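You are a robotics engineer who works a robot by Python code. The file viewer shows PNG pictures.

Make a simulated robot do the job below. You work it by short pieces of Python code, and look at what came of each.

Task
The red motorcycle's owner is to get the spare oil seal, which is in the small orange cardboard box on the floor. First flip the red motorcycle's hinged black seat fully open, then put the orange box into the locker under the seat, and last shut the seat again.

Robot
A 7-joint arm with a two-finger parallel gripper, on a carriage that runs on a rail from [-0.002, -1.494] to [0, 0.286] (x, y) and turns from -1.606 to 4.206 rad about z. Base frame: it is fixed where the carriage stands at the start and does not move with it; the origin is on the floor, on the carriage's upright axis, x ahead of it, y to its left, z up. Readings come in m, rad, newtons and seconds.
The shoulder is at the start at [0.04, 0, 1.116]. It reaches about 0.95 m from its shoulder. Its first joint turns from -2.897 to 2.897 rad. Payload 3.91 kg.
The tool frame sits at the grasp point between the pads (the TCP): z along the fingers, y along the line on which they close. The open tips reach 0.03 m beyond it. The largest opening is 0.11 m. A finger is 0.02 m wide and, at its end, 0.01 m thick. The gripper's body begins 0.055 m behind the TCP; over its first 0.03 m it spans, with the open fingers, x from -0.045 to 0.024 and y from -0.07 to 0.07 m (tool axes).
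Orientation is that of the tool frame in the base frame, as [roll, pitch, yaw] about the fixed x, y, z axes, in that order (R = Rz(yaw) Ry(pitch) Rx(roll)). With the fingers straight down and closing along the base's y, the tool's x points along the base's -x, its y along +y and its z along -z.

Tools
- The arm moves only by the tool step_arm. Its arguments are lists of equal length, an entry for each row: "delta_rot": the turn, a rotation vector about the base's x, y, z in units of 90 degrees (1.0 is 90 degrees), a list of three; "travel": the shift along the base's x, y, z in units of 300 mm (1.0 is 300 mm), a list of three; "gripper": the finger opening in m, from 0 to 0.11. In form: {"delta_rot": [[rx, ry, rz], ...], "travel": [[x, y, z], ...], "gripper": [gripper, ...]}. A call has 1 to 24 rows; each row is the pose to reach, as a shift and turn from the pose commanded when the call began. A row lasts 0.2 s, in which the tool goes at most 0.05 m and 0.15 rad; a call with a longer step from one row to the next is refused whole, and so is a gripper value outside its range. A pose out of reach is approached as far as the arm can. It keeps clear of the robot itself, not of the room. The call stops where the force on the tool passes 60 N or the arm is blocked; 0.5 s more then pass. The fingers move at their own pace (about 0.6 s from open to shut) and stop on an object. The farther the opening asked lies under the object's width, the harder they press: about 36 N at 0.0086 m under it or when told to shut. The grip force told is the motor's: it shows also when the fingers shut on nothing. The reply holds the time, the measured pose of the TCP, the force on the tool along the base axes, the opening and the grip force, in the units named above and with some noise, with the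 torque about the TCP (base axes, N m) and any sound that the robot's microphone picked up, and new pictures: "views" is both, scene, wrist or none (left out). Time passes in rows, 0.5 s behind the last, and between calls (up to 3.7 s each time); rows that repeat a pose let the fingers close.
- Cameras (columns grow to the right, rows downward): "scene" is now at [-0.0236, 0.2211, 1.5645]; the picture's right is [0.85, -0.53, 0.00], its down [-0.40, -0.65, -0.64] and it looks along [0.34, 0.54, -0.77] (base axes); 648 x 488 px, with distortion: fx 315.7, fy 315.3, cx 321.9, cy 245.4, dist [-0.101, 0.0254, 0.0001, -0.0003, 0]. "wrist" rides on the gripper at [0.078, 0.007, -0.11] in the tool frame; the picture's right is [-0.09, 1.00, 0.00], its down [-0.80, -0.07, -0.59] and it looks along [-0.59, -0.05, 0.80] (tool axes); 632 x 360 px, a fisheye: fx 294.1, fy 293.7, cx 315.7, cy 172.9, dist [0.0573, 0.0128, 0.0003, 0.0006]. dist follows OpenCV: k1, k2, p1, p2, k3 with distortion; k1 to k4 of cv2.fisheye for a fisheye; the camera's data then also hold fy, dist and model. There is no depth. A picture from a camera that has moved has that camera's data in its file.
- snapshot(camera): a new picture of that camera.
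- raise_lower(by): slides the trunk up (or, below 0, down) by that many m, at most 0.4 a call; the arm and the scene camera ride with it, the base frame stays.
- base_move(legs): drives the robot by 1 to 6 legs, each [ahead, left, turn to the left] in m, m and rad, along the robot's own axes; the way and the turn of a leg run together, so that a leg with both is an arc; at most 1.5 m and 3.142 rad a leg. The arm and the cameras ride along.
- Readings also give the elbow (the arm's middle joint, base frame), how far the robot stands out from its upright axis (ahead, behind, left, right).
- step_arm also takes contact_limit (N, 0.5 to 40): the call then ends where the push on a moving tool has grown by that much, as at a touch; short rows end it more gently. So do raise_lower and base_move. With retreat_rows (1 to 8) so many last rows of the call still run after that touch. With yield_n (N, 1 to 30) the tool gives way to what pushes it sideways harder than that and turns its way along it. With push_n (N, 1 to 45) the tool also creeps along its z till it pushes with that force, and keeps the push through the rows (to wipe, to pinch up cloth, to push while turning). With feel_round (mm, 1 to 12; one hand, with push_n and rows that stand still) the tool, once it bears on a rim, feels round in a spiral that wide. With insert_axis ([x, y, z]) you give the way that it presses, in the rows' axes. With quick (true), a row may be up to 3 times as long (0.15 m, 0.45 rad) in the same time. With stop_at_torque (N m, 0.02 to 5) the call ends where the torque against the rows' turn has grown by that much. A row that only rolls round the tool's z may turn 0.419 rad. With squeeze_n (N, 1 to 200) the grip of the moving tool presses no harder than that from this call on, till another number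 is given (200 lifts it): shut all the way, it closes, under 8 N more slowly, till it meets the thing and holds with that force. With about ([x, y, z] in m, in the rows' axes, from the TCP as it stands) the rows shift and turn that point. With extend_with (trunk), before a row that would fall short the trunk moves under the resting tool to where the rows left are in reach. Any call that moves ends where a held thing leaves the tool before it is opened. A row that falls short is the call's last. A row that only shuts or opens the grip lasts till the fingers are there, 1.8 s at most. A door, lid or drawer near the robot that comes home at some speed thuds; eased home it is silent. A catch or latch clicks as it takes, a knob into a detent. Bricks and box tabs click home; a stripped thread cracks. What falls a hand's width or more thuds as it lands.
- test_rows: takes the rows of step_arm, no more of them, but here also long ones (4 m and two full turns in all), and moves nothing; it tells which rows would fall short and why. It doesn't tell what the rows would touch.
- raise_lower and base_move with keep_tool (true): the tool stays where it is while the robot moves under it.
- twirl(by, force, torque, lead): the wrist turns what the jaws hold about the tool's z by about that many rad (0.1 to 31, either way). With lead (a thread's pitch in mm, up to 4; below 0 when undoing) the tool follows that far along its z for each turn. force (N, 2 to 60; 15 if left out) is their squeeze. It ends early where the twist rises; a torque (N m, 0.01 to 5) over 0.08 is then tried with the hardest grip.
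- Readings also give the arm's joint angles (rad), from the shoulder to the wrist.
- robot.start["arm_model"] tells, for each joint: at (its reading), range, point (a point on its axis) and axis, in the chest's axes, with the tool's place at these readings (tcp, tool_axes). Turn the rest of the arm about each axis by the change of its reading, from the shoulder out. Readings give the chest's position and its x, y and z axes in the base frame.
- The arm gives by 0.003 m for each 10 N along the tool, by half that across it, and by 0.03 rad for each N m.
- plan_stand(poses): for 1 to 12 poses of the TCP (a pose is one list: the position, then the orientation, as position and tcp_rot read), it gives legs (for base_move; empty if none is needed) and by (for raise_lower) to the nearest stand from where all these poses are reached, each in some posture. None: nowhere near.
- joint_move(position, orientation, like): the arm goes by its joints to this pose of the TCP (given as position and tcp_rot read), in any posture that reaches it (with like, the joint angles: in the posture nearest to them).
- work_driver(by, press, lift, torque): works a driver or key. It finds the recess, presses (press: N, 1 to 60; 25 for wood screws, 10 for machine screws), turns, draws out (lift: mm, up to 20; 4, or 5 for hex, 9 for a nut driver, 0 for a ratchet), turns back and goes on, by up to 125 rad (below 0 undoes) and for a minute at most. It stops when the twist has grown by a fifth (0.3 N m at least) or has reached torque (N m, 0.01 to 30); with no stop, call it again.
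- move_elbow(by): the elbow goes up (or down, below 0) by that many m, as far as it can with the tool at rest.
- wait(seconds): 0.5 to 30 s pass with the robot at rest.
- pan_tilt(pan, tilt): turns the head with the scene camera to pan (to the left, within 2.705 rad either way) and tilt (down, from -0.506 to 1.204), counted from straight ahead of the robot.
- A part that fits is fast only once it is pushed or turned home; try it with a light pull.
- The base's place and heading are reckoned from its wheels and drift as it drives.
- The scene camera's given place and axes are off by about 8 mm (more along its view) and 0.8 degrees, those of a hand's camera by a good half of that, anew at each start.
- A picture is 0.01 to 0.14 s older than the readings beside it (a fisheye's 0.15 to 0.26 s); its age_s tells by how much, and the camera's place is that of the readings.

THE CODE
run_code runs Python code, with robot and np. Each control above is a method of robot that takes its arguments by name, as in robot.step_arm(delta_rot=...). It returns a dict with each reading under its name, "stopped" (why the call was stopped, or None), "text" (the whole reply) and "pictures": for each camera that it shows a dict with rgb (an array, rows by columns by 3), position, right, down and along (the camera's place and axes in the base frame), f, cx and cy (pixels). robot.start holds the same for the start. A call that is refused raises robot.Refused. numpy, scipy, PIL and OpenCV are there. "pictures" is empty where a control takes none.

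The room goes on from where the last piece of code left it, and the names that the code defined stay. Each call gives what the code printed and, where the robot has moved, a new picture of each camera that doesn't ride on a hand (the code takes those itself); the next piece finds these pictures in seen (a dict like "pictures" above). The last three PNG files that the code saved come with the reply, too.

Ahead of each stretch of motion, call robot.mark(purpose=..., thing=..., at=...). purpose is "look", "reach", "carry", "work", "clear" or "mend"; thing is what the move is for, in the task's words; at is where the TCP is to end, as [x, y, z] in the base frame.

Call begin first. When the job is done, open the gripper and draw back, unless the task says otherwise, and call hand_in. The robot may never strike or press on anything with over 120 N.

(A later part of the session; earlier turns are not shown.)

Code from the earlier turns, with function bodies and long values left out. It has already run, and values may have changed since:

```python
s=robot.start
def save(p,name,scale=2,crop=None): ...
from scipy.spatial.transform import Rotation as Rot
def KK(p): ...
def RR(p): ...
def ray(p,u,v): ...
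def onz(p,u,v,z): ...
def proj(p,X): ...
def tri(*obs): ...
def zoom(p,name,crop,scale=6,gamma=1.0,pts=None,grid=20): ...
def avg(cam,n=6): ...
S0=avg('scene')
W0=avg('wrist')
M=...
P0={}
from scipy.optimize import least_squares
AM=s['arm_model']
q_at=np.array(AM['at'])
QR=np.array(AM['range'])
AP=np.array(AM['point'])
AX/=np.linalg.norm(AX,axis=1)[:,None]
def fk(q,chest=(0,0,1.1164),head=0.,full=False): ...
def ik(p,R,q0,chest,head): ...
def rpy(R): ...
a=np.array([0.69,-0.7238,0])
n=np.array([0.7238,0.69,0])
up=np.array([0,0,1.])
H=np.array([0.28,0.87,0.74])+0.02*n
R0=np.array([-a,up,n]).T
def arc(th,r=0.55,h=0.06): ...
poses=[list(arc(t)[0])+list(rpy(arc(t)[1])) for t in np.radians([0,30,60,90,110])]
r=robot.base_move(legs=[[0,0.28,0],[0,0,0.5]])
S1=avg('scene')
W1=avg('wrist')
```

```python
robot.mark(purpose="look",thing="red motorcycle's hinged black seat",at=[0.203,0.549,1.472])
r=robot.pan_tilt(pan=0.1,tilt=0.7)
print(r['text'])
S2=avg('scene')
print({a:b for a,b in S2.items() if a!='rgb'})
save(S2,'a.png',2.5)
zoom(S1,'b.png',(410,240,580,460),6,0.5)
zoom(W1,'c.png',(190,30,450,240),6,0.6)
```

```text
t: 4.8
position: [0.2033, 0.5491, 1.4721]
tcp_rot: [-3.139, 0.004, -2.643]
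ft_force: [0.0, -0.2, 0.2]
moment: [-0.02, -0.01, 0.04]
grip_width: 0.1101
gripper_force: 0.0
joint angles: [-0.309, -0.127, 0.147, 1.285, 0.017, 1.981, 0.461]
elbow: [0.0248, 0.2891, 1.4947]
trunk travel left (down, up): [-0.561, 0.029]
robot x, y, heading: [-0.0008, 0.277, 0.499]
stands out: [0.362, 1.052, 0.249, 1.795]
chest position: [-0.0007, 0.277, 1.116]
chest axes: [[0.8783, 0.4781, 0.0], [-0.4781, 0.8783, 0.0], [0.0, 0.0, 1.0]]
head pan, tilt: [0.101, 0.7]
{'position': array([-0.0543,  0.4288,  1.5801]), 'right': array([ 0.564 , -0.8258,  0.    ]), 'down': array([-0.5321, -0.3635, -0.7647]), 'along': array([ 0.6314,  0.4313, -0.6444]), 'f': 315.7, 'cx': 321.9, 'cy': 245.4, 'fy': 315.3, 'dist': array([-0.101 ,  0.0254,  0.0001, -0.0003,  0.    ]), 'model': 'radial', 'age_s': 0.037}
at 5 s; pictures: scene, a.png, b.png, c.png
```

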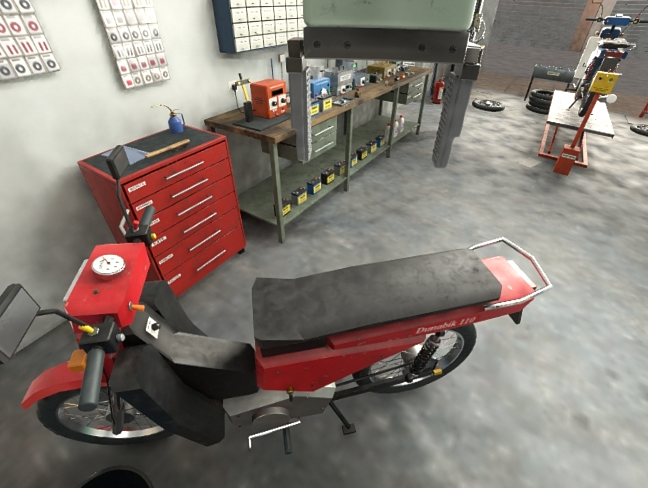

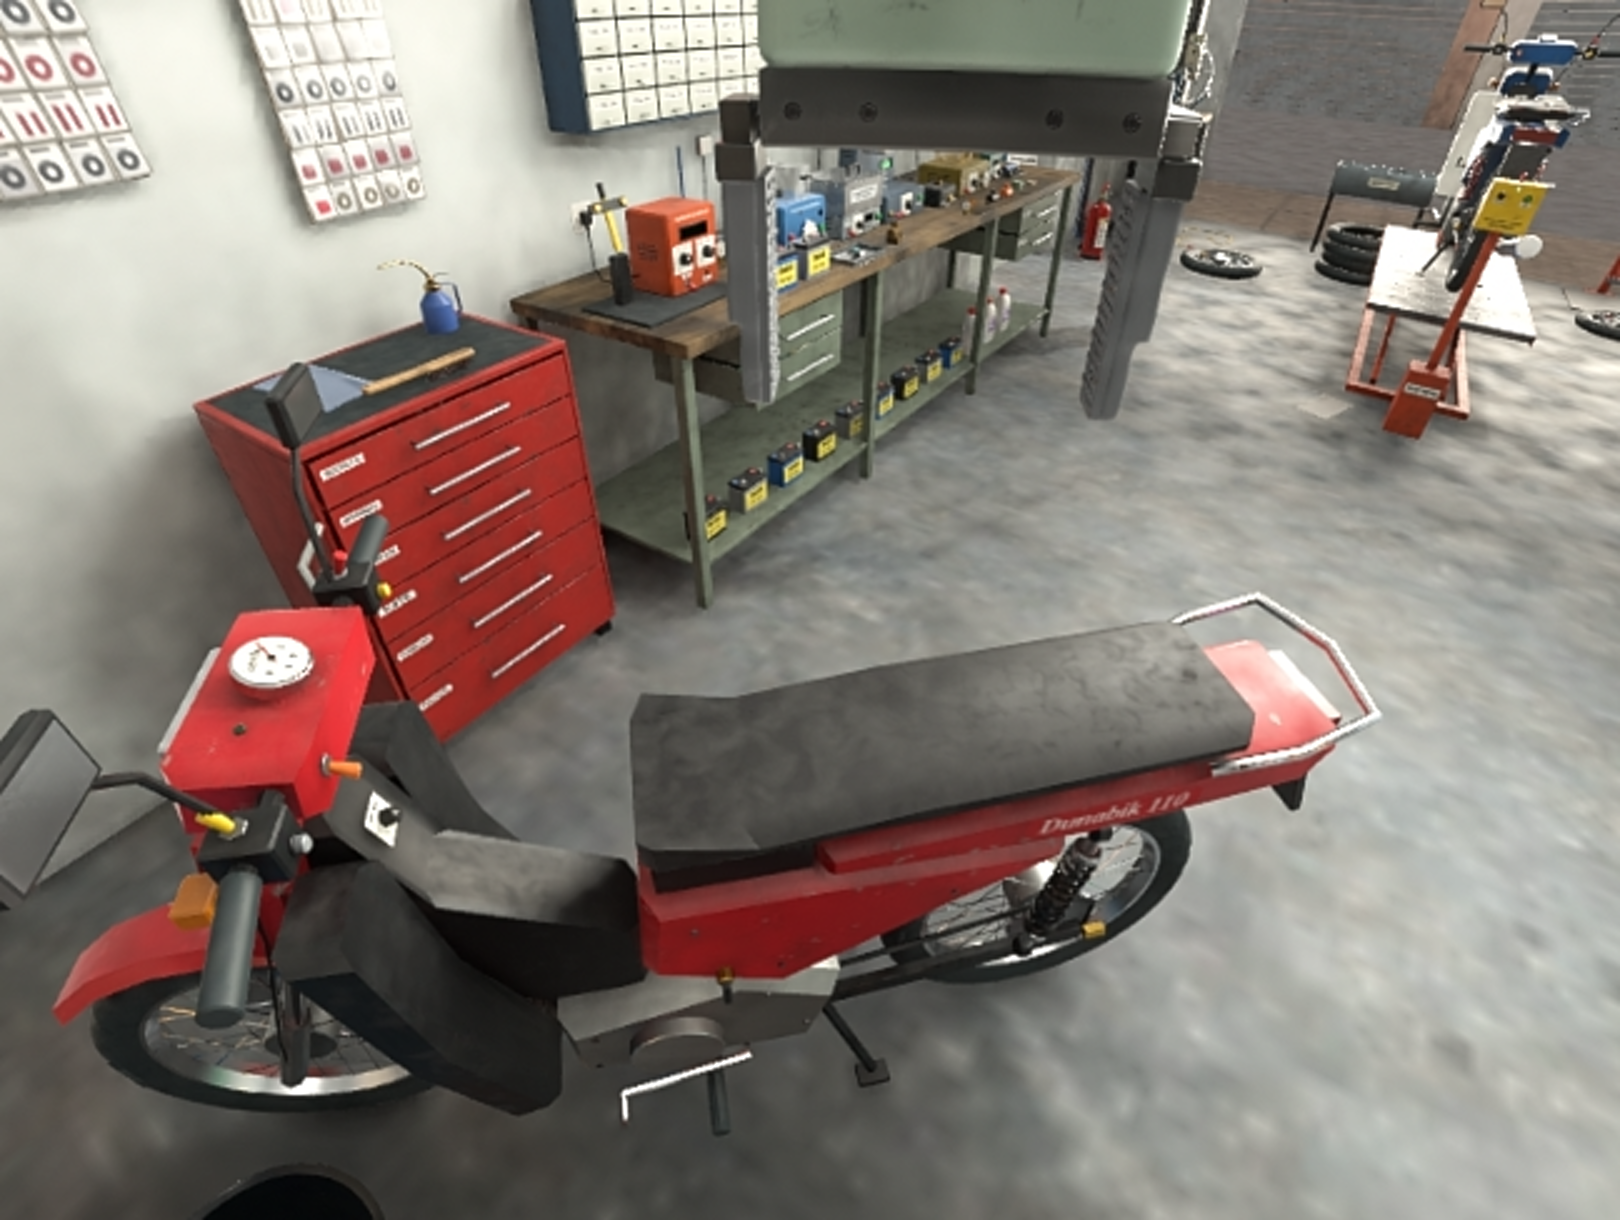

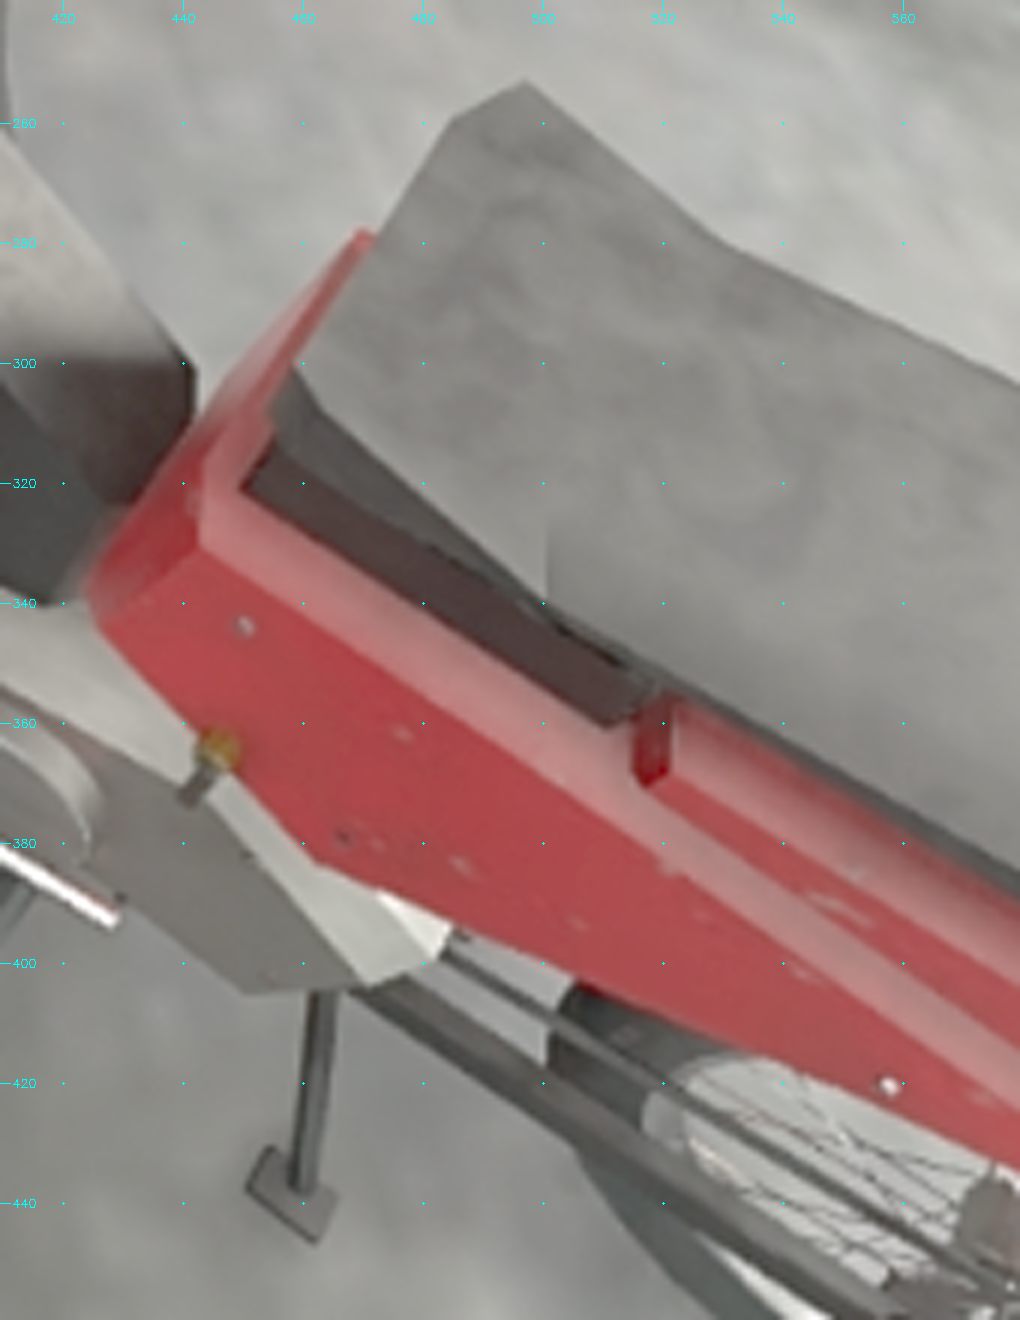

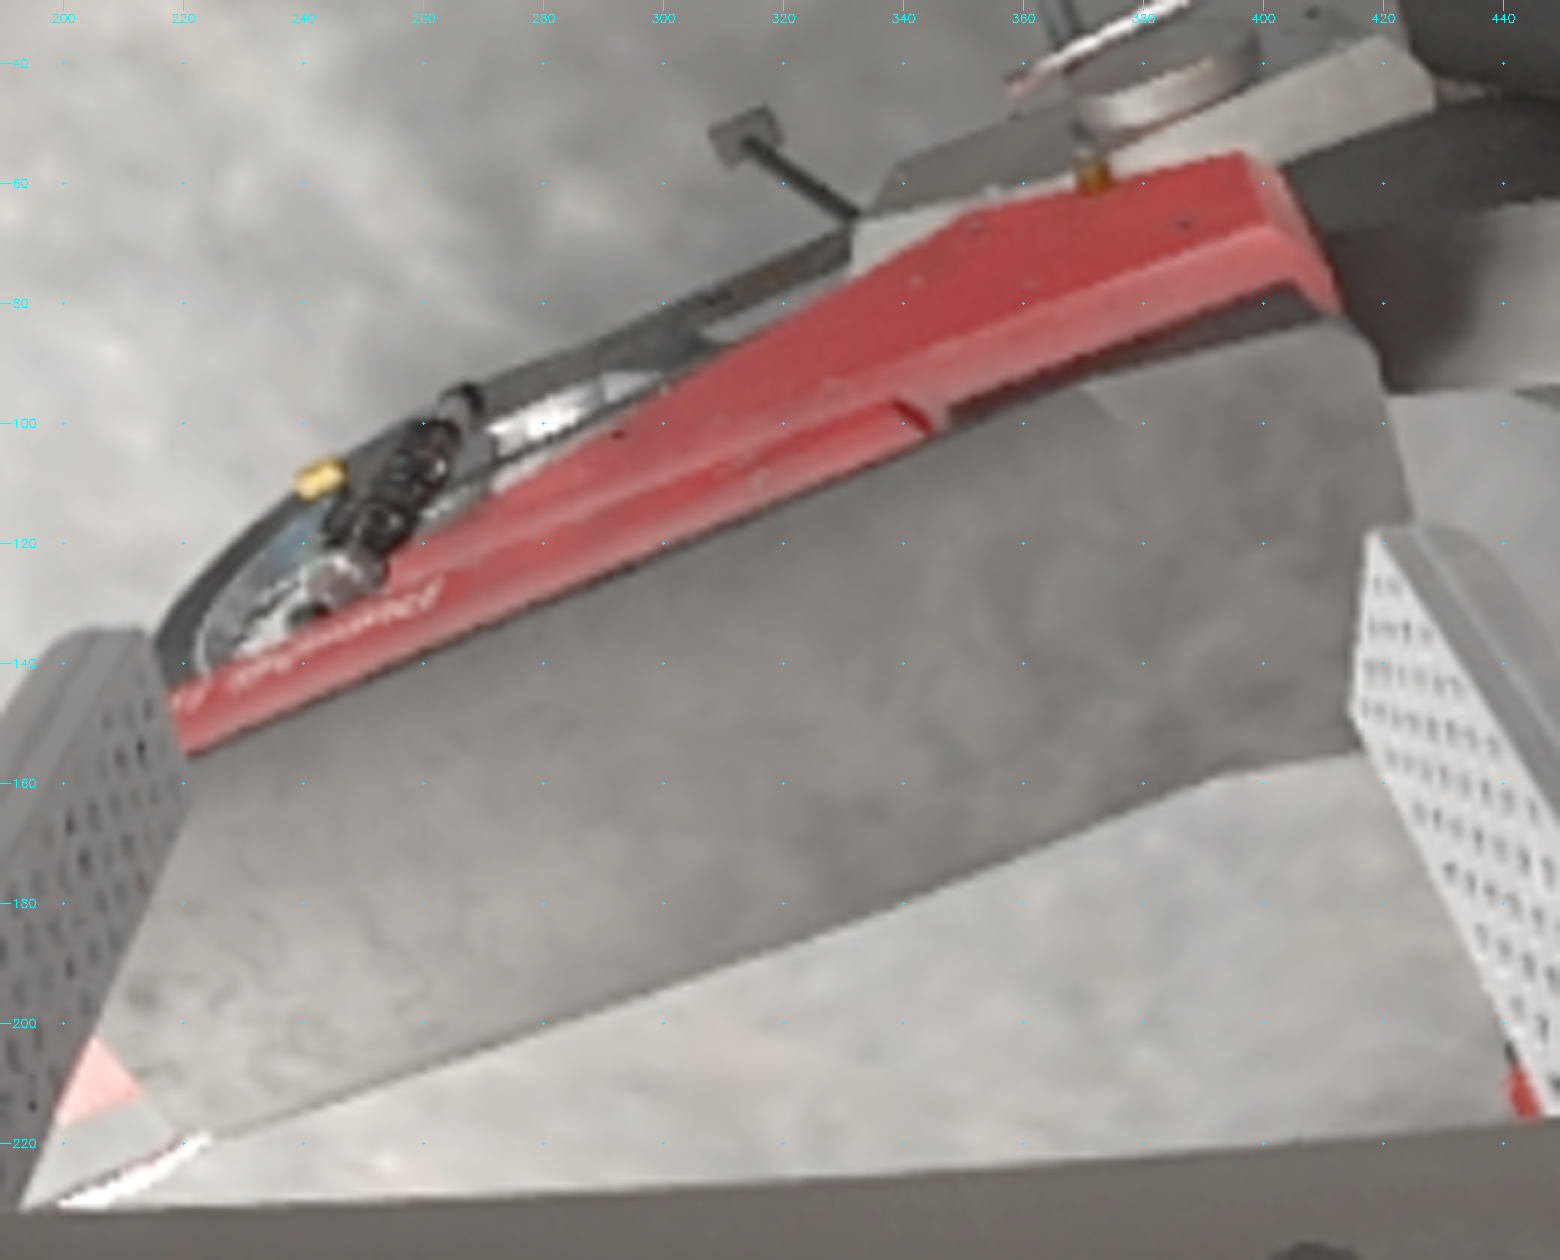

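```python
zoom(S2,'a.png',(230,260,400,450),7,0.5)
zoom(S2,'b.png',(390,225,565,390),8,0.6)
zoom(S1,'c.png',(180,370,310,488),8,0.8)
```

```text
at 5 s; pictures: a.png, b.png, c.png
```

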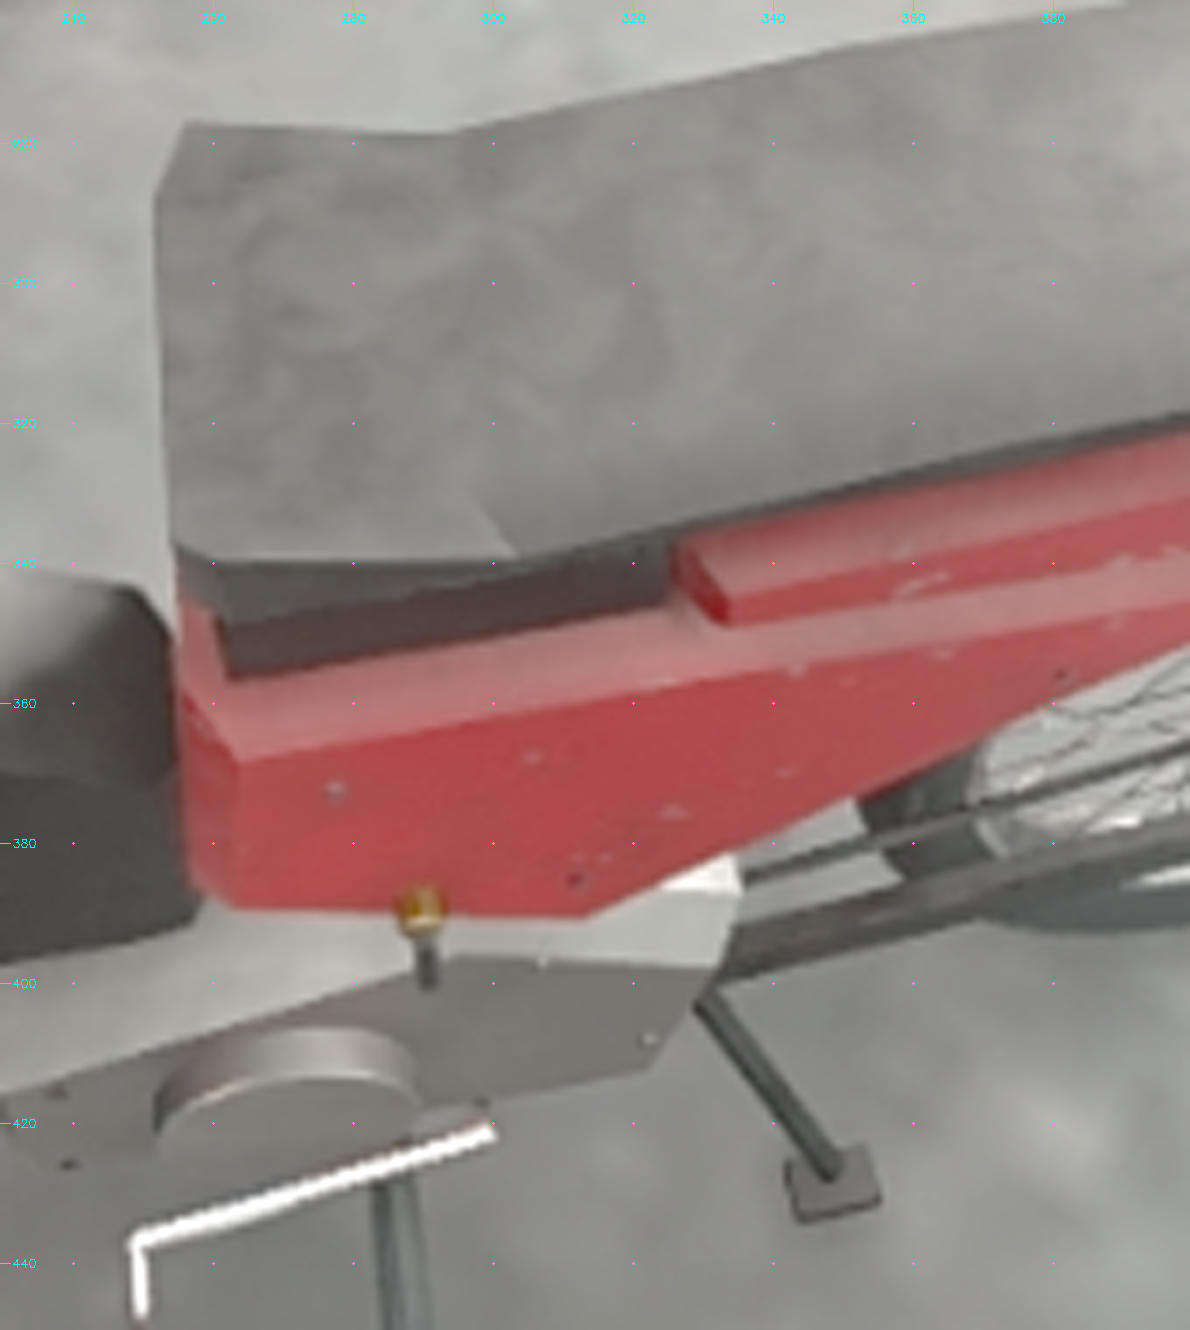

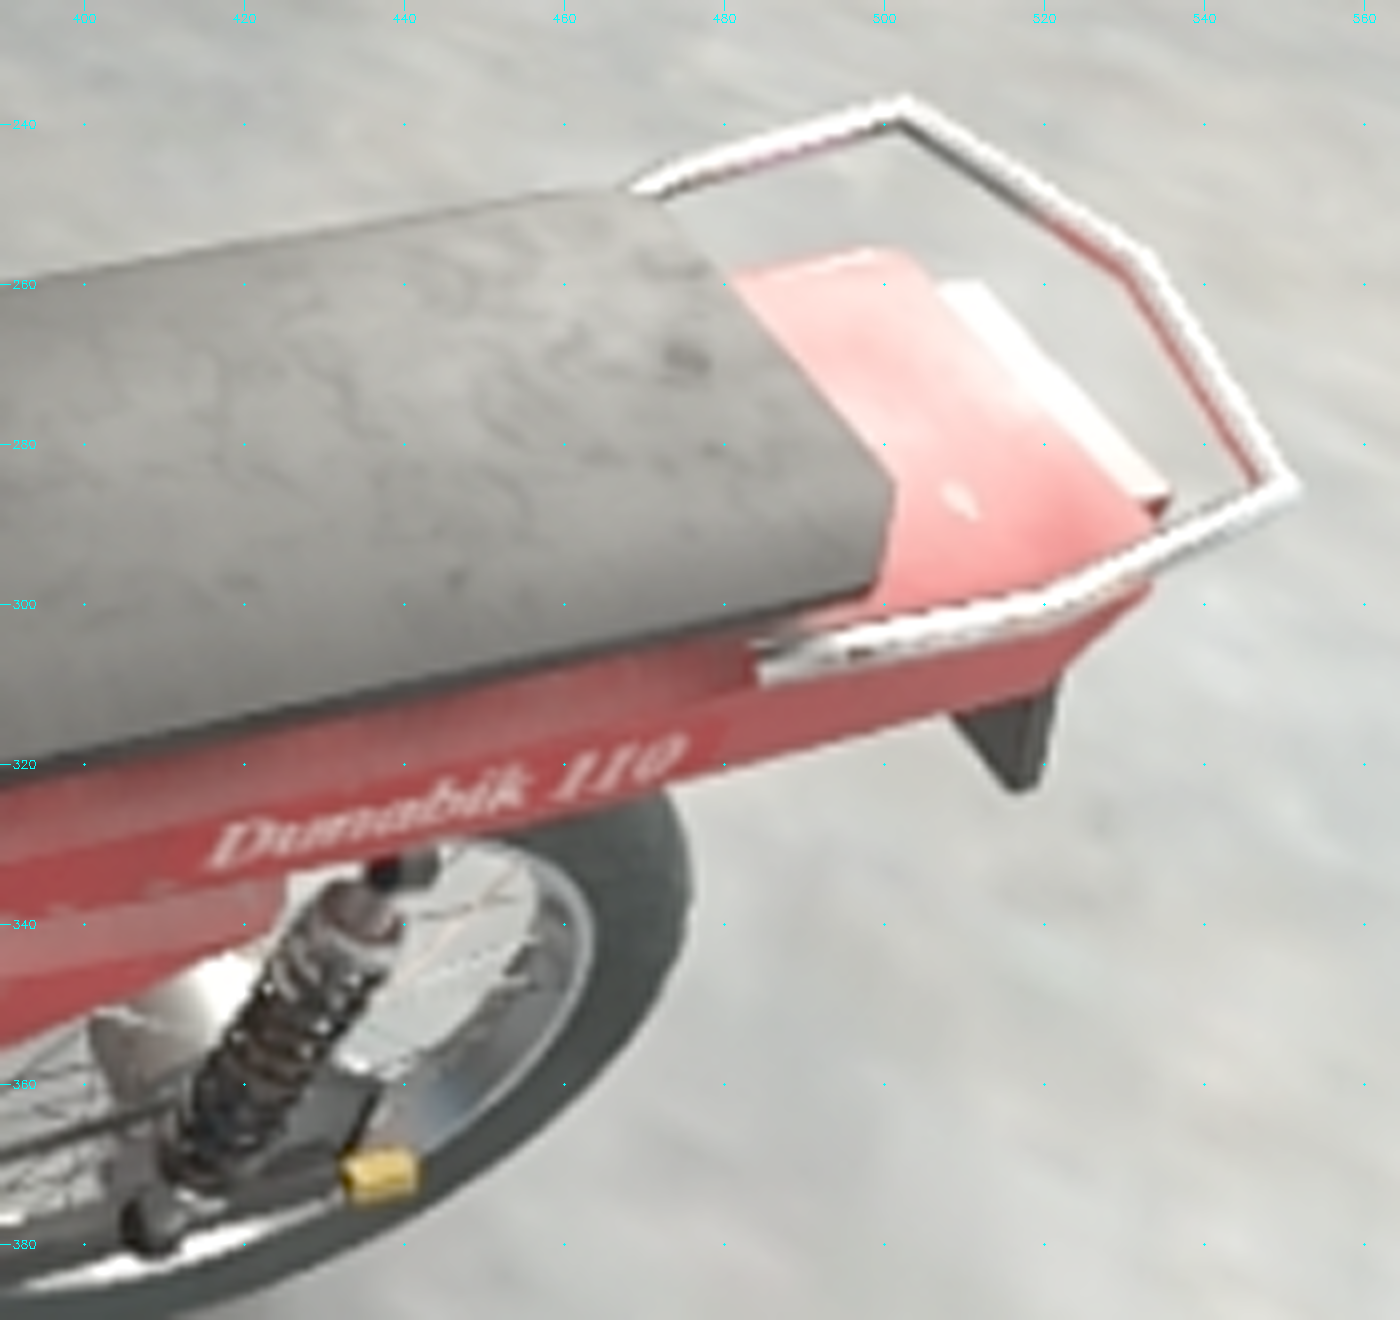

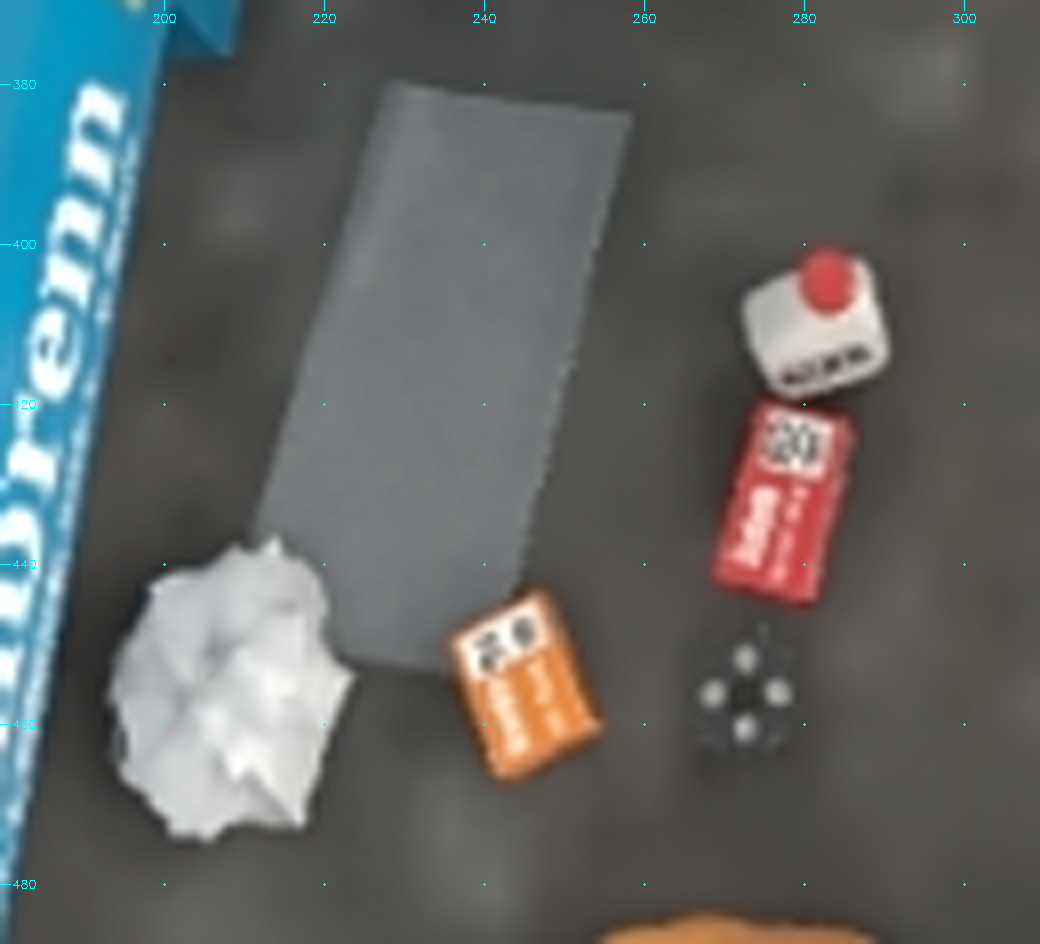

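```python
V={'S0':S0,'W0':W0,'S1':S1,'W1':W1,'S2':S2}
OB={k:{'S0':a_,'W0':b_} for k,(a_,b_) in M.items()}
for k in ['seat kink far','seat rear far top']: OB.pop(k)
def px(X,Y,crop,sc): return (X/sc+crop[0]-.5,Y/sc+crop[1]-.5)
def add(view,crop,sc,d):
    for k,(X,Y) in d.items(): OB.setdefault(k,{})[view]=px(X,Y,crop,sc)
add('S2',(230,260),7,{'stand':(833,1185),'seat front near top':(215,561),'seat front far top':(186,122),'seat kink near':(520,557),'locker front bottom':(231,681),'red tail corner':(731,626),'red low corner':(585,919),'brass':(421,908),'spot':(335,791),'spot2':(902,548),'screw2':(577,879),'screw3':(1061,676),'shift':(136,1242),'redfc':(243,761),'sff':(155,195)})
add('S2',(390,225),8,{'tail spot':(960,500),'seat rear near bottom':(873,597),'seat rear near top':(896,484),'rail start':(760,672),'rail corner':(1288,486),'mud':(1018,793),'yellow':(380,1173),'seat dot':(686,359)})
add('S1',(410,240),6,{'stand':(292,1195),'seat front near top':(322,411),'seat front far top':(526,80),'seat kink near':(546,600),'locker front bottom':(240,488),'locker rear bottom':(608,729),'red tail corner':(648,786),'red low corner':(315,862),'brass':(218,750),'spot':(244,626),'screw2':(344,836),'screw3':(888,1084),'redfc':(200,548),'sff':(452,120)})
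add('W1',(190,30),6,{'stand':(745,136),'locker front bottom':(1288,281),'brass':(1094,177),'spot':(1184,223),'spot2':(760,481),'screw2':(976,231),'screw3':(618,434),'yellow':(320,478),'redfc':(1270,224),'seat kink near':(1085,388)})
add('S0',(280,170),8,{'screw2':(445,980),'screw3':(986,951),'redfc':(130,716)})
add('S0',(450,190),8,{'seat dot':(630,383)})
add('S0',(120,370),8,{'mat1':(441,180),'mat2':(187,268),'gear':(742,608),'cap':(651,197),'boxA':(512,618),'boxB':(620,714),'boxD':(433,711)})
add('S1',(180,370),8,{'mat1':(632,115),'mat2':(388,82),'gear':(745,693),'cap':(828,280),'boxA':(544,588),'boxB':(604,731),'boxD':(446,638)})
ZP={'stand':(0.01,0.004),'mat1':(0.003,0.003),'mat2':(0.003,0.003),'gear':(0.007,0.004)}
def corr(p,x,b=None):
    q=dict(p);R=RR(p);pos=p['position']+R@x[3:6];R=R@Rot.from_rotvec(x[:3]).as_matrix()
    if b is not None:
        B=Rot.from_rotvec(b[:3]).as_matrix();pos=pos+b[3:];R=B@R
    q['position']=pos;q['right'],q['down'],q['along']=R.T;return q
def bundle(verbose=True):
    global CAL,PT,VC
    names=[k for k in OB if len(OB[k])>1];vs=list(V)
    X0=np.array([tri(*[(V[v],*uv) for v,uv in OB[k].items()])[0] for k in names])
    nv=len(vs)
    def cams(x): return {v:corr(V[v],x[:6] if v[0]=='S' else x[6:12],x[12+6*i:18+6*i]) for i,v in enumerate(vs)}
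    idx={v:[i for i,k in enumerate(names) if v in OB[k]] for v in vs}
    uv={v:np.array([OB[names[i]][v] for i in idx[v]]) for v in vs}
    def f(x):
        C=cams(x);X=x[12+6*nv:].reshape(-1,3);r=[]
        for v in vs:
            if idx[v]: r.append(((proj(C[v],X[idx[v]])-uv[v])/0.5).ravel())
        r.append(x[:12]/np.array([.01]*3+[.005,.005,.008]+[.006]*3+[.003,.003,.005]))
        r.append((x[12:12+6*nv].reshape(-1,6)/np.array([.001]*3+[.001]*3)).ravel())
        r.append([(X[names.index(k),2]-z)/sg for k,(z,sg) in ZP.items() if k in names])
        return np.concatenate(r)
    res=least_squares(f,np.r_[np.zeros(12+6*nv),X0.ravel()],loss='soft_l1',f_scale=2,x_scale=0.01)
    CAL={'S':res.x[:6],'W':res.x[6:12]};VC=cams(res.x);PT=dict(zip(names,res.x[12+6*nv:].reshape(-1,3)))
    print(CAL,res.cost)
    if verbose:
        for k in names: print(k,PT[k],{v:round(float(np.linalg.norm(proj(VC[v],PT[k])[0]-OB[k][v])),1) for v in OB[k]})
bundle()
```

```text
{'S': array([ 0.0109, -0.0039, -0.0059, -0.0008,  0.0028,  0.0162]), 'W': array([ 0.0019, -0.0007, -0.0046, -0.0036,  0.001 , -0.0104])} 38.894503254490324
stand [0.4783 0.6436 0.0084] {'S0': 0.6, 'W0': 0.1, 'S2': 0.2, 'S1': 0.2, 'W1': 0.3}
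tail spot [0.9566 0.3061 0.7547] {'S0': 0.4, 'W0': 0.3, 'S2': 0.2}
seat rear near bottom [0.8243 0.3338 0.7987] {'S0': 0.3, 'W0': 0.2, 'S2': 0.1}
seat rear near top [0.8592 0.3423 0.8299] {'S0': 0.3, 'W0': 0.2, 'S2': 0.1}
rail start [0.7921 0.3614 0.7644] {'S0': 0.2, 'W0': 0.2, 'S2': 0.1}
rail corner [0.9559 0.1965 0.8268] {'S0': 0.2, 'W0': 0.1, 'S2': 0.4}
seat front near top [0.2679 0.8572 0.8176] {'S0': 0.4, 'W0': 0.3, 'S2': 0.4, 'S1': 0.4}
seat front far top [0.4439 1.0417 0.8132] {'S0': 0.2, 'W0': 0.2, 'S2': 0.4, 'S1': 0.3}
seat kink near [0.3516 0.7725 0.7918] {'S0': 0.4, 'W0': 0.3, 'S2': 0.1, 'S1': 0.5, 'W1': 1.4}
locker rear bottom [0.4239 0.7477 0.6875] {'S0': 0.1, 'W0': 0.3, 'S1': 0.2}
locker front bottom [0.2746 0.8763 0.7023] {'S0': 0.6, 'W0': 1.4, 'S2': 0.3, 'S1': 0.4, 'W1': 0.4}
red tail corner [0.4279 0.7166 0.6927] {'S0': 0.1, 'W0': 0.2, 'S2': 0.3, 'S1': 0.4}
red low corner [0.3717 0.7633 0.4444] {'S0': 0.7, 'W0': 0.3, 'S2': 0.5, 'S1': 0.2}
brass [0.305  0.8096 0.5118] {'S0': 0.7, 'W0': 0.5, 'S2': 0.4, 'S1': 0.3, 'W1': 1.0}
spot [0.2862 0.8336 0.6313] {'S0': 0.5, 'W0': 0.2, 'S2': 0.4, 'S1': 0.1, 'W1': 0.8}
spot2 [0.4952 0.6682 0.7107] {'S0': 0.1, 'W0': 0.1, 'S2': 0.1, 'W1': 0.2}
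mud [1.0698 0.196  0.4951] {'S0': 0.4, 'W0': 0.3, 'S2': 0.4}
yellow [0.7935 0.4107 0.306 ] {'S0': 0.4, 'W0': 0.6, 'S2': 0.3, 'W1': 0.9}
screw2 [0.366  0.7603 0.5016] {'S2': 0.1, 'S1': 0.1, 'W1': 0.4, 'S0': 0.1}
screw3 [0.543  0.5956 0.6052] {'S2': 0.3, 'S1': 0.5, 'W1': 0.3, 'S0': 0.5}
redfc [0.2572 0.8594 0.6744] {'S2': 0.5, 'S1': 0.2, 'W1': 0.5, 'S0': 0.1}
sff [0.4171 1.0426 0.7816] {'S2': 0.4, 'S1': 0.4}
seat dot [0.8762 0.4363 0.836 ] {'S2': 0.1, 'S0': 0.1}
mat1 [-0.4072  0.9334  0.003 ] {'S0': 0.0, 'S1': 0.0}
mat2 [-0.556   0.9575  0.0031] {'S0': 0.1, 'S1': 0.1}
gear [-0.3269  0.6263  0.0073] {'S0': 0.1, 'S1': 0.1}
cap [-0.2722  0.7997  0.1538] {'S0': 0.0, 'S1': 0.0}
boxA [-0.4317  0.6758  0.0337] {'S0': 0.1, 'S1': 0.1}
boxB [-0.3998  0.6094  0.0134] {'S0': 0.2, 'S1': 0.2}
boxD [-0.4807  0.6526  0.0374] {'S0': 0.0, 'S1': 0.0}
at 5 s; pictures: none, as the robot has not moved
```

```python
an=np.radians(46.8);n=np.array([np.cos(an),np.sin(an),0]);a=np.array([n[1],-n[0],0]);BK=np.array([a,n,up])
def Bk(X): return BK@np.array(X)
def Wd(A,N,Z): return a*A+n*N+up*Z
for k in PT: print(k,Bk(PT[k]))
R0=np.array([-a,up,n]).T
cur={'p':np.array(r['position']),'R':Rot.from_euler('xyz',r['tcp_rot']).as_matrix(),'g':0.11}
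def rows(poses,gs=None):
    tr=[((p-cur['p'])/0.3).tolist() for p,R in poses]
    dr=[(Rot.from_matrix(R@cur['R'].T).as_rotvec()/(np.pi/2)).tolist() for p,R in poses]
    if gs is None: gs=cur['g']
    if np.isscalar(gs): gs=[gs]*len(poses)
    return dict(delta_rot=dr,travel=tr,gripper=[float(g) for g in gs])
def ease(N,ramp=3):
    w=np.array([min(1,(i+1)/(ramp+.5),(N-i)/(ramp+.5)) for i in range(N)]);return np.cumsum(w)/w.sum()
def line(p1,R1,N=None,v=0.045,w=0.135,via=None,ramp=2):
    p0,R0_=cur['p'],cur['R'];rv=Rot.from_matrix(R1@R0_.T).as_rotvec()
    cps=np.array([p0]+(list(via) if via is not None else [])+[p1]);ts=np.linspace(0,1,400)
    from scipy.special import comb
    m=len(cps)-1;C=sum(comb(m,i)*((1-ts)**(m-i)*ts**i)[:,None]*cps[i] for i in range(m+1))
    L=np.r_[0,np.cumsum(np.linalg.norm(np.diff(C,axis=0),axis=1))]
    if N is None:
        for N in range(1,60):
            d=np.diff(np.r_[0,ease(N,ramp)]).max()
            if d*L[-1]<=v and d*np.linalg.norm(rv)<=w: break
    return [(np.array([np.interp(t*L[-1],L,C[:,j]) for j in range(3)]),Rot.from_rotvec(rv*t).as_matrix()@R0_) for t in ease(N,ramp)]
def meas(r): return np.array(r['position']),Rot.from_euler('xyz',r['tcp_rot']).as_matrix()
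def go(poses,gs=None,**kw):
    global last
    rw=rows(poses,gs);last=robot.step_arm(**rw,**kw);print(last['text'])
    cur['g']=rw['gripper'][-1]
    if last['stopped'] or 'yield_n' in kw or 'push_n' in kw: cur['p'],cur['R']=meas(last)
    else: cur['p'],cur['R']=poses[-1]
    p,R=meas(last);print('err',p-poses[-1][0],Rot.from_matrix(R@poses[-1][1].T).as_rotvec(),'bike',Bk(p),'F',Bk(last['ft_force']))
    return last
ps=line(Wd(0.2,0.68,0.825),R0);print(len(ps))
print(robot.test_rows(**rows(ps))['text'])
q=np.array(r['joint angles']);ch=np.array(r['chest position'])
for p,R in ps:
    q,e=ik(p,R,q,ch,0.499);print(q,round(e,4),fk(q,ch,0.499,True)[2][3])
```

```text
stand [-0.0919  0.7965  0.0084]
tail spot [0.4878 0.878  0.7547]
seat rear near bottom [0.3724 0.8076 0.7987]
seat rear near top [0.3921 0.8377 0.8299]
rail start [0.33   0.8057 0.7644]
rail corner [0.5623 0.7977 0.8268]
seat front near top [-0.3915  0.8083  0.8176]
seat front far top [-0.3895  1.0632  0.8132]
seat kink near [-0.2725  0.8037  0.7918]
locker rear bottom [-0.2028  0.8352  0.6875]
locker front bottom [-0.3997  0.8268  0.7023]
red tail corner [-0.1786  0.8153  0.6927]
red low corner [-0.2516  0.8109  0.4444]
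brass [-0.3319  0.7989  0.5118]
spot [-0.362   0.8036  0.6313]
spot2 [-0.0964  0.826   0.7107]
mud [0.6457 0.8752 0.4951]
yellow [0.2973 0.8426 0.306 ]
screw2 [-0.2536  0.8048  0.5016]
screw3 [-0.0119  0.8059  0.6052]
redfc [-0.4008  0.8025  0.6744]
sff [-0.4096  1.0456  0.7816]
seat dot [0.3401 0.9178 0.836 ]
mat1 [-0.9358  0.4016  0.003 ]
mat2 [-1.0607  0.3174  0.0031]
gear [-0.667   0.2328  0.0073]
cap [-0.7459  0.3967  0.1538]
boxA [-0.7773  0.1971  0.0337]
boxB [-0.7087  0.1706  0.0134]
boxD [-0.7971  0.1466  0.0374]
20
every row is in reach
[-0.2922 -0.161   0.1176  1.3593  0.0349  1.9082  0.4423] 0.0 [0.0145 0.2823 1.4971]
[-0.2658 -0.2152  0.0649  1.4976  0.0709  1.7652  0.4108] 0.0 [0.0008 0.2672 1.4953]
[-0.2377 -0.267   0.0014  1.6531  0.1159  1.5937  0.3682] 0.0 [-0.0128  0.2533  1.4925]
[-0.2135 -0.302  -0.0625  1.793   0.1657  1.428   0.317 ] 0.0 [-0.0223  0.244   1.4901]
[-0.1939 -0.3199 -0.1304  1.9194  0.2257  1.2673  0.2512] 0.0 [-0.027   0.2388  1.4885]
[-0.1816 -0.3191 -0.2065  2.0328  0.3039  1.1126  0.1622] 0.0 [-0.026   0.2372  1.4885]
[-0.1801 -0.2976 -0.2958  2.1326  0.4128  0.9683  0.0376] 0.0 [-0.0184  0.2393  1.4899]
[-0.1907 -0.2515 -0.4014  2.2176  0.5731  0.8456 -0.1429] 0.0 [-0.0031  0.246   1.4927]
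[-0.1974 -0.1731 -0.5112  2.2857  0.8115  0.7712 -0.4021] 0.0001 [0.021  0.2608 1.496 ]
[-0.161  -0.0533 -0.5844  2.3345  1.1139  0.7834 -0.7185] 0.0001 [0.0561 0.2866 1.4972]
[-0.0862  0.1002 -0.609   2.3617  1.396   0.8815 -1.0005] 0.0001 [0.1038 0.3162 1.491 ]
[ 0.0013  0.2699 -0.5981  2.3654  1.6132  1.0255 -1.2006] 0.0001 [0.1601 0.3402 1.4739]
[ 0.0907  0.441  -0.5604  2.345   1.7751  1.1769 -1.3289] 0.0 [0.2179 0.3536 1.446 ]
[ 0.1762  0.6046 -0.5063  2.3011  1.8998  1.314  -1.4062] 0.0 [0.2709 0.3559 1.4098]
[ 0.2551  0.7579 -0.4449  2.2353  1.9997  1.4288 -1.4478] 0.0 [0.3159 0.3494 1.3685]
[ 0.3271  0.9011 -0.3822  2.1493  2.0819  1.5199 -1.463 ] 0.0 [0.3519 0.3369 1.3244]
[ 0.3929  1.0364 -0.3212  2.0448  2.151   1.5888 -1.4579] 0.0 [0.3791 0.3208 1.2787]
[ 0.4531  1.1662 -0.2631  1.9229  2.2102  1.6373 -1.4363] 0.0 [0.3982 0.303  1.232 ]
[ 0.4976  1.2681 -0.2189  1.8128  2.252   1.6626 -1.4088] 0.0 [0.4082 0.2884 1.1941]
[ 0.5186  1.3189 -0.1975  1.7532  2.2715  1.6709 -1.3918] 0.0 [0.4115 0.2813 1.1748]
at 5 s; pictures: scene
```

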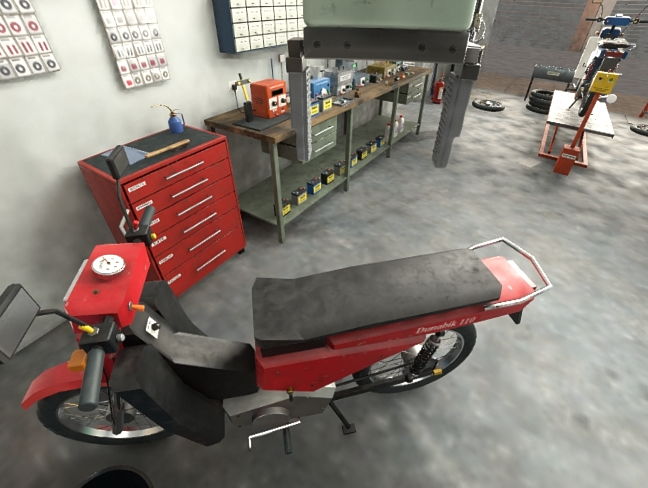

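```python
q0=np.array(r['joint angles'])
Ppre=Wd(0.2,0.69,0.82)
q1,e=ik(Ppre,R0,np.array([0.45,1.3,-0.1,1.8,-0.8,-1.68,1.7]),ch,0.499);print(q1,e)
for t in np.linspace(0,1,11):
    p,R,pts=fk(q0+(q1-q0)*t,ch,0.499,True);d=Ppre-cur['p'];d/=np.linalg.norm(d);v=p-cur['p']
    print(round(t,1),Bk(p),np.linalg.norm(v-d*(v@d)).round(3),Bk(pts[5]))
H=Wd(-0.40,0.82,0.77)
q=q1
for t in range(0,121,10):
    q,e=ik(*arc(np.radians(t),0.6,0.05),q,ch,0.499);print(t,q,round(e,4),fk(q,ch,0.499,True)[2][3])
```

```text
[ 0.5128  1.3324 -0.1849  1.7249 -0.8595 -1.6509  1.7541] 1.2387950532988613e-05
0.0 [-0.229   0.5402  1.4712] 0.002 [-0.2295  0.54    1.6762]
0.1 [-0.1722  0.6631  1.4103] 0.107 [-0.1854  0.6271  1.6116]
0.2 [-0.0947  0.7621  1.3438] 0.189 [-0.1293  0.695   1.5344]
0.3 [-0.0088  0.834   1.2739] 0.246 [-0.0657  0.7407  1.4473]
0.4 [0.0739 0.8788 1.2012] 0.279 [0.0003 0.763  1.3535]
0.5 [0.1439 0.8986 1.1262] 0.286 [0.0636 0.7616 1.256 ]
0.6 [0.1952 0.8951 1.0502] 0.268 [0.1196 0.738  1.158 ]
0.7 [0.2248 0.8703 0.9763] 0.226 [0.164  0.6947 1.0627]
0.8 [0.2327 0.8261 0.9095] 0.163 [0.1936 0.6351 0.973 ]
0.9 [0.2225 0.7649 0.8559] 0.086 [0.2059 0.5636 0.8913]
1.0 [0.2  0.69 0.82] 0.0 [0.2001 0.485  0.82  ]
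0 [ 0.4024  1.3894 -0.0934  1.426  -0.7482 -1.3904  1.8595] 0.0 [0.4136 0.3293 1.1475]
10 [ 0.3404  1.127  -0.138   1.6628 -0.7264 -1.3842  1.7244] 0.0 [0.39   0.3477 1.2453]
20 [ 0.2541  0.872  -0.1775  1.8532 -0.7039 -1.3283  1.5975] 0.0 [0.3416 0.366  1.332 ]
30 [ 0.1447  0.6227 -0.2013  1.9993 -0.6711 -1.2134  1.4622] 0.0 [0.2732 0.3764 1.4031]
40 [ 0.0153  0.3879 -0.1945  2.0969 -0.605  -1.0379  1.2946] 0.0 [0.1955 0.3725 1.4538]
50 [-0.1305  0.1911 -0.1472  2.1403 -0.4603 -0.8232  1.0529] 0.0001 [0.1257 0.3558 1.482 ]
60 [-0.285   0.0641 -0.0609  2.1259 -0.1608 -0.6256  0.6584] 0.0001 [0.08   0.3383 1.4928]
70 [-0.4418  0.029   0.0454  2.0551  0.334  -0.5384  0.0584] 0.0002 [0.0618 0.3366 1.4948]
80 [-0.6163  0.0866  0.1279  1.9328  0.8024 -0.6114 -0.5404] 0.0002 [0.061  0.3613 1.4914]
90 [-0.7812  0.2203  0.1912  1.7643  1.0578 -0.767  -0.9591] 0.0001 [0.0617 0.4125 1.4787]
100 [-0.9362  0.4082  0.2248  1.5515  1.1677 -0.9198 -1.2624] 0.0001 [0.0511 0.4803 1.4502]
110 [-1.0783  0.6357  0.23    1.2865  1.2158 -1.0301 -1.5255] 0.0001 [0.0242 0.5514 1.3999]
120 [-1.2018  0.9107  0.226   0.9331  1.249  -1.0889 -1.804 ] 0.0001 [-0.0158  0.6151  1.3199]
at 5 s; pictures: none, as the robot has not moved
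```

```python
def jpath(qa,qb,cps,ch,hd,M=60,sched=None):
    from scipy.special import comb
    cps=np.array(cps);m=len(cps)-1;out=[];qs=[]
    for t in np.linspace(0,1,M):
        P=sum(comb(m,i)*(1-t)**(m-i)*t**i*cps[i] for i in range(m+1))
        q=qa+(qb-qa)*(t if sched is None else sched(t))
        def f(x):
            qq=q.copy();qq[[0,1,3]]=x;return fk(qq,ch,hd)[0]-P
        q[[0,1,3]]=least_squares(f,q[[0,1,3]]).x
        out.append(fk(q,ch,hd));qs.append(q)
    return out,np.array(qs)
def resample(path,v=0.047,w=0.14,ramp=2,N=None):
    path=[(cur['p'],cur['R'])]+list(path[1:])
    from scipy.spatial.transform import Slerp
    Ps=np.array([p for p,R in path]);Rs=Rot.from_matrix([R for p,R in path])
    c=np.maximum(np.linalg.norm(np.diff(Ps,axis=0),axis=1)/v,(Rs[1:]*Rs[:-1].inv()).magnitude()/w);L=np.r_[0,np.cumsum(c+1e-9)]
    if N is None:
        for N in range(1,200):
            if np.diff(np.r_[0,ease(N,ramp)]).max()*L[-1]<=1: break
    sl=Slerp(L,Rs);ts=np.minimum(ease(N,ramp)*L[-1],L[-1])
    return [(np.array([np.interp(t,L,Ps[:,j]) for j in range(3)]),sl(t).as_matrix()) for t in ts]
path,qs=jpath(q0,q1,[cur['p'],Wd(-0.05,0.8,1.33),Wd(0.2,0.68,1.0),Ppre],ch,0.499)
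path[-1]=(Ppre,R0)
ps2=resample(path);print(len(ps2))
q=q0
for p,R in ps2:
    q,e=ik(p,R,q,ch,0.499);print(q,round(e,4),Bk(p),Bk(R[:,2]))
arcs=[arc(np.radians(t),0.6,0.05) for t in (0,35,70,105)]
print(robot.test_rows(**rows(ps+arcs))['text'])
print(robot.test_rows(**rows(resample(path,N=20)+arcs))['text'])
```

```text
22
[-0.2966 -0.1304  0.1369  1.3048  0.0041  1.9321  0.4787] 0.0 [-0.2204  0.5498  1.4662] [ 0.0099  0.0352 -0.9993]
[-0.2746 -0.1324  0.121   1.353  -0.0231  1.8224  0.5192] 0.0 [-0.204   0.5714  1.4524] [ 0.0307  0.1001 -0.9945]
[-0.2473 -0.1349  0.1024  1.4263 -0.0608  1.6706  0.5743] 0.0 [-0.1807  0.5983  1.4317] [ 0.0684  0.1796 -0.9814]
[-0.2191 -0.1367  0.0839  1.5152 -0.1025  1.5006  0.6352] 0.0 [-0.1541  0.6241  1.4066] [ 0.117   0.2562 -0.9595]
[-0.1907 -0.1355  0.0656  1.6122 -0.146   1.3223  0.699 ] 0.0 [-0.1257  0.6467  1.3781] [ 0.1698  0.3248 -0.9304]
[-0.162  -0.129   0.0467  1.7109 -0.1901  1.1418  0.7637] 0.0 [-0.0968  0.6654  1.3475] [ 0.2205  0.384  -0.8966]
[-0.1319 -0.1147  0.0263  1.8077 -0.2345  0.9599  0.8288] 0.0 [-0.0677  0.6803  1.315 ] [ 0.2656  0.4354 -0.8601]
[-0.1001 -0.0907  0.0034  1.8992 -0.279   0.7773  0.8942] 0.0 [-0.0388  0.6917  1.281 ] [ 0.3026  0.4806 -0.8231]
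[-0.0667 -0.0549 -0.023   1.9826 -0.3226  0.5938  0.959 ] 0.0 [-0.0103  0.6999  1.2457] [ 0.3299  0.5213 -0.787 ]
[-0.0335 -0.0058 -0.0553  2.0557 -0.3625  0.409   1.0207] 0.0 [0.0176 0.7053 1.2093] [ 0.3469  0.5592 -0.753 ]
[-0.0033  0.0582 -0.0966  2.1164 -0.3831  0.2215  1.0648] 0.0 [0.0446 0.7082 1.1721] [ 0.3537  0.5959 -0.721 ]
[ 0.1048  0.137  -0.0598  2.1636 -0.3552  0.0342  1.0583] 0.0001 [0.0705 0.709  1.134 ] [ 0.3506  0.6332 -0.69  ]
[ 0.2476  0.2315  0.0153  2.1955 -0.4221 -0.1491  1.1382] 0.0001 [0.0953 0.7081 1.0951] [ 0.3385  0.6727 -0.658 ]
[ 0.3467  0.3424  0.0433  2.2106 -0.4775 -0.3343  1.2027] 0.0 [0.1187 0.7058 1.0554] [ 0.3181  0.716  -0.6214]
[ 0.44    0.4703  0.0649  2.2069 -0.5346 -0.5206  1.2613] 0.0 [0.1404 0.7025 1.0149] [ 0.2901  0.7645 -0.5756]
[ 0.5336  0.6158  0.0876  2.1807 -0.6024 -0.7061  1.317 ] 0.0 [0.16   0.6985 0.9736] [ 0.2551  0.8187 -0.5145]
[ 0.6191  0.7648  0.1102  2.1321 -0.6813 -0.8732  1.3675] 0.0 [0.1755 0.6948 0.9354] [ 0.2165  0.8722 -0.4386]
[ 0.6915  0.9098  0.13    2.064  -0.7717 -1.0183  1.4151] 0.0 [0.1868 0.6919 0.9015] [ 0.1748  0.9204 -0.3497]
[ 0.7491  1.0492  0.145   1.9771 -0.8726 -1.1462  1.4638] 0.0 [0.1942 0.6901 0.8717] [ 0.1281  0.96   -0.2488]
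[ 0.7902  1.1812  0.1545  1.8724 -0.9792 -1.2619  1.5156] 0.0 [0.1984 0.6894 0.8459] [ 0.0746  0.9875 -0.1386]
[ 0.8118  1.2809  0.1592  1.7766 -1.0645 -1.3485  1.559 ] 0.0 [0.1998 0.6897 0.828 ] [ 0.0261  0.9986 -0.0465]
[ 0.8193  1.3289  0.1613  1.7249 -1.1063 -1.3902  1.5811] 0.0 [0.2  0.69 0.82] [0. 1. 0.]
would fall short: row 24 (row 24: the arm would meet the robot's body; short by 0.306 m and 0.559 rad; another posture of the arm reaches the last pose; with extend_with the robot looks for a place from which the rows are in reach)
every row is in reach
at 5 s; pictures: scene
```

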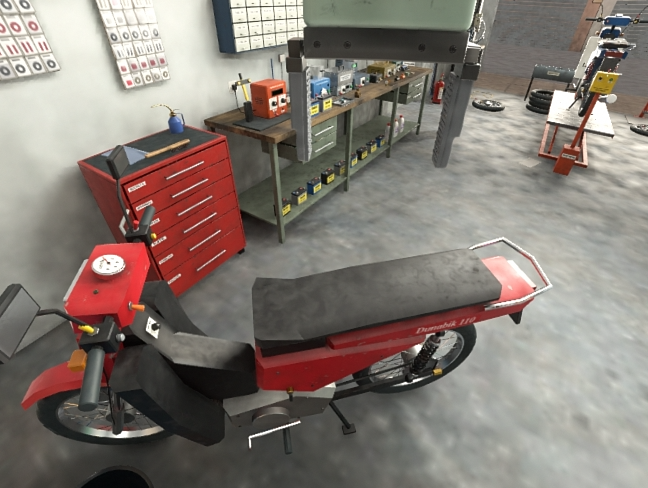

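```python
robot.mark(purpose="reach",thing="red motorcycle's hinged black seat",at=Ppre.tolist())
go(ps2,0.11)
W2=avg('wrist');S3=avg('scene')
zoom(W2,'a.png',(0,0,632,360),2.5,0.6,grid=50)
zoom(S3,'b.png',(330,225,565,440),6,0.7)
```

```text
t: 9.7
position: [0.6186, 0.3673, 0.8187]
tcp_rot: [1.571, -0.004, 2.388]
ft_force: [-0.9, 0.0, 0.1]
moment: [0.01, -0.02, -0.01]
grip_width: 0.1101
gripper_force: 0.0
joint angles: [0.895, 1.346, 0.25, 1.726, -1.164, -1.318, 1.546]
elbow: [0.3895, 0.1588, 1.1661]
joints allow a turn about the tool's z of: [1.571, -5.76]
trunk travel left (down, up): [-0.561, 0.029]
robot x, y, heading: [-0.0008, 0.277, 0.499]
stands out: [0.618, 1.052, 0.249, 1.795]
chest position: [-0.0007, 0.2769, 1.1164]
chest axes: [[0.8783, 0.4781, 0.0], [-0.4781, 0.8783, 0.0], [0.0, 0.0, 1.0]]
head pan, tilt: [0.101, 0.7]
err [ 0.0005  0.0012 -0.0013] [0.0026 0.0031 0.0004] bike [0.1995 0.6912 0.8187] F [-0.6561 -0.6161  0.1   ]
at 10 s; pictures: scene, a.png, b.png
```

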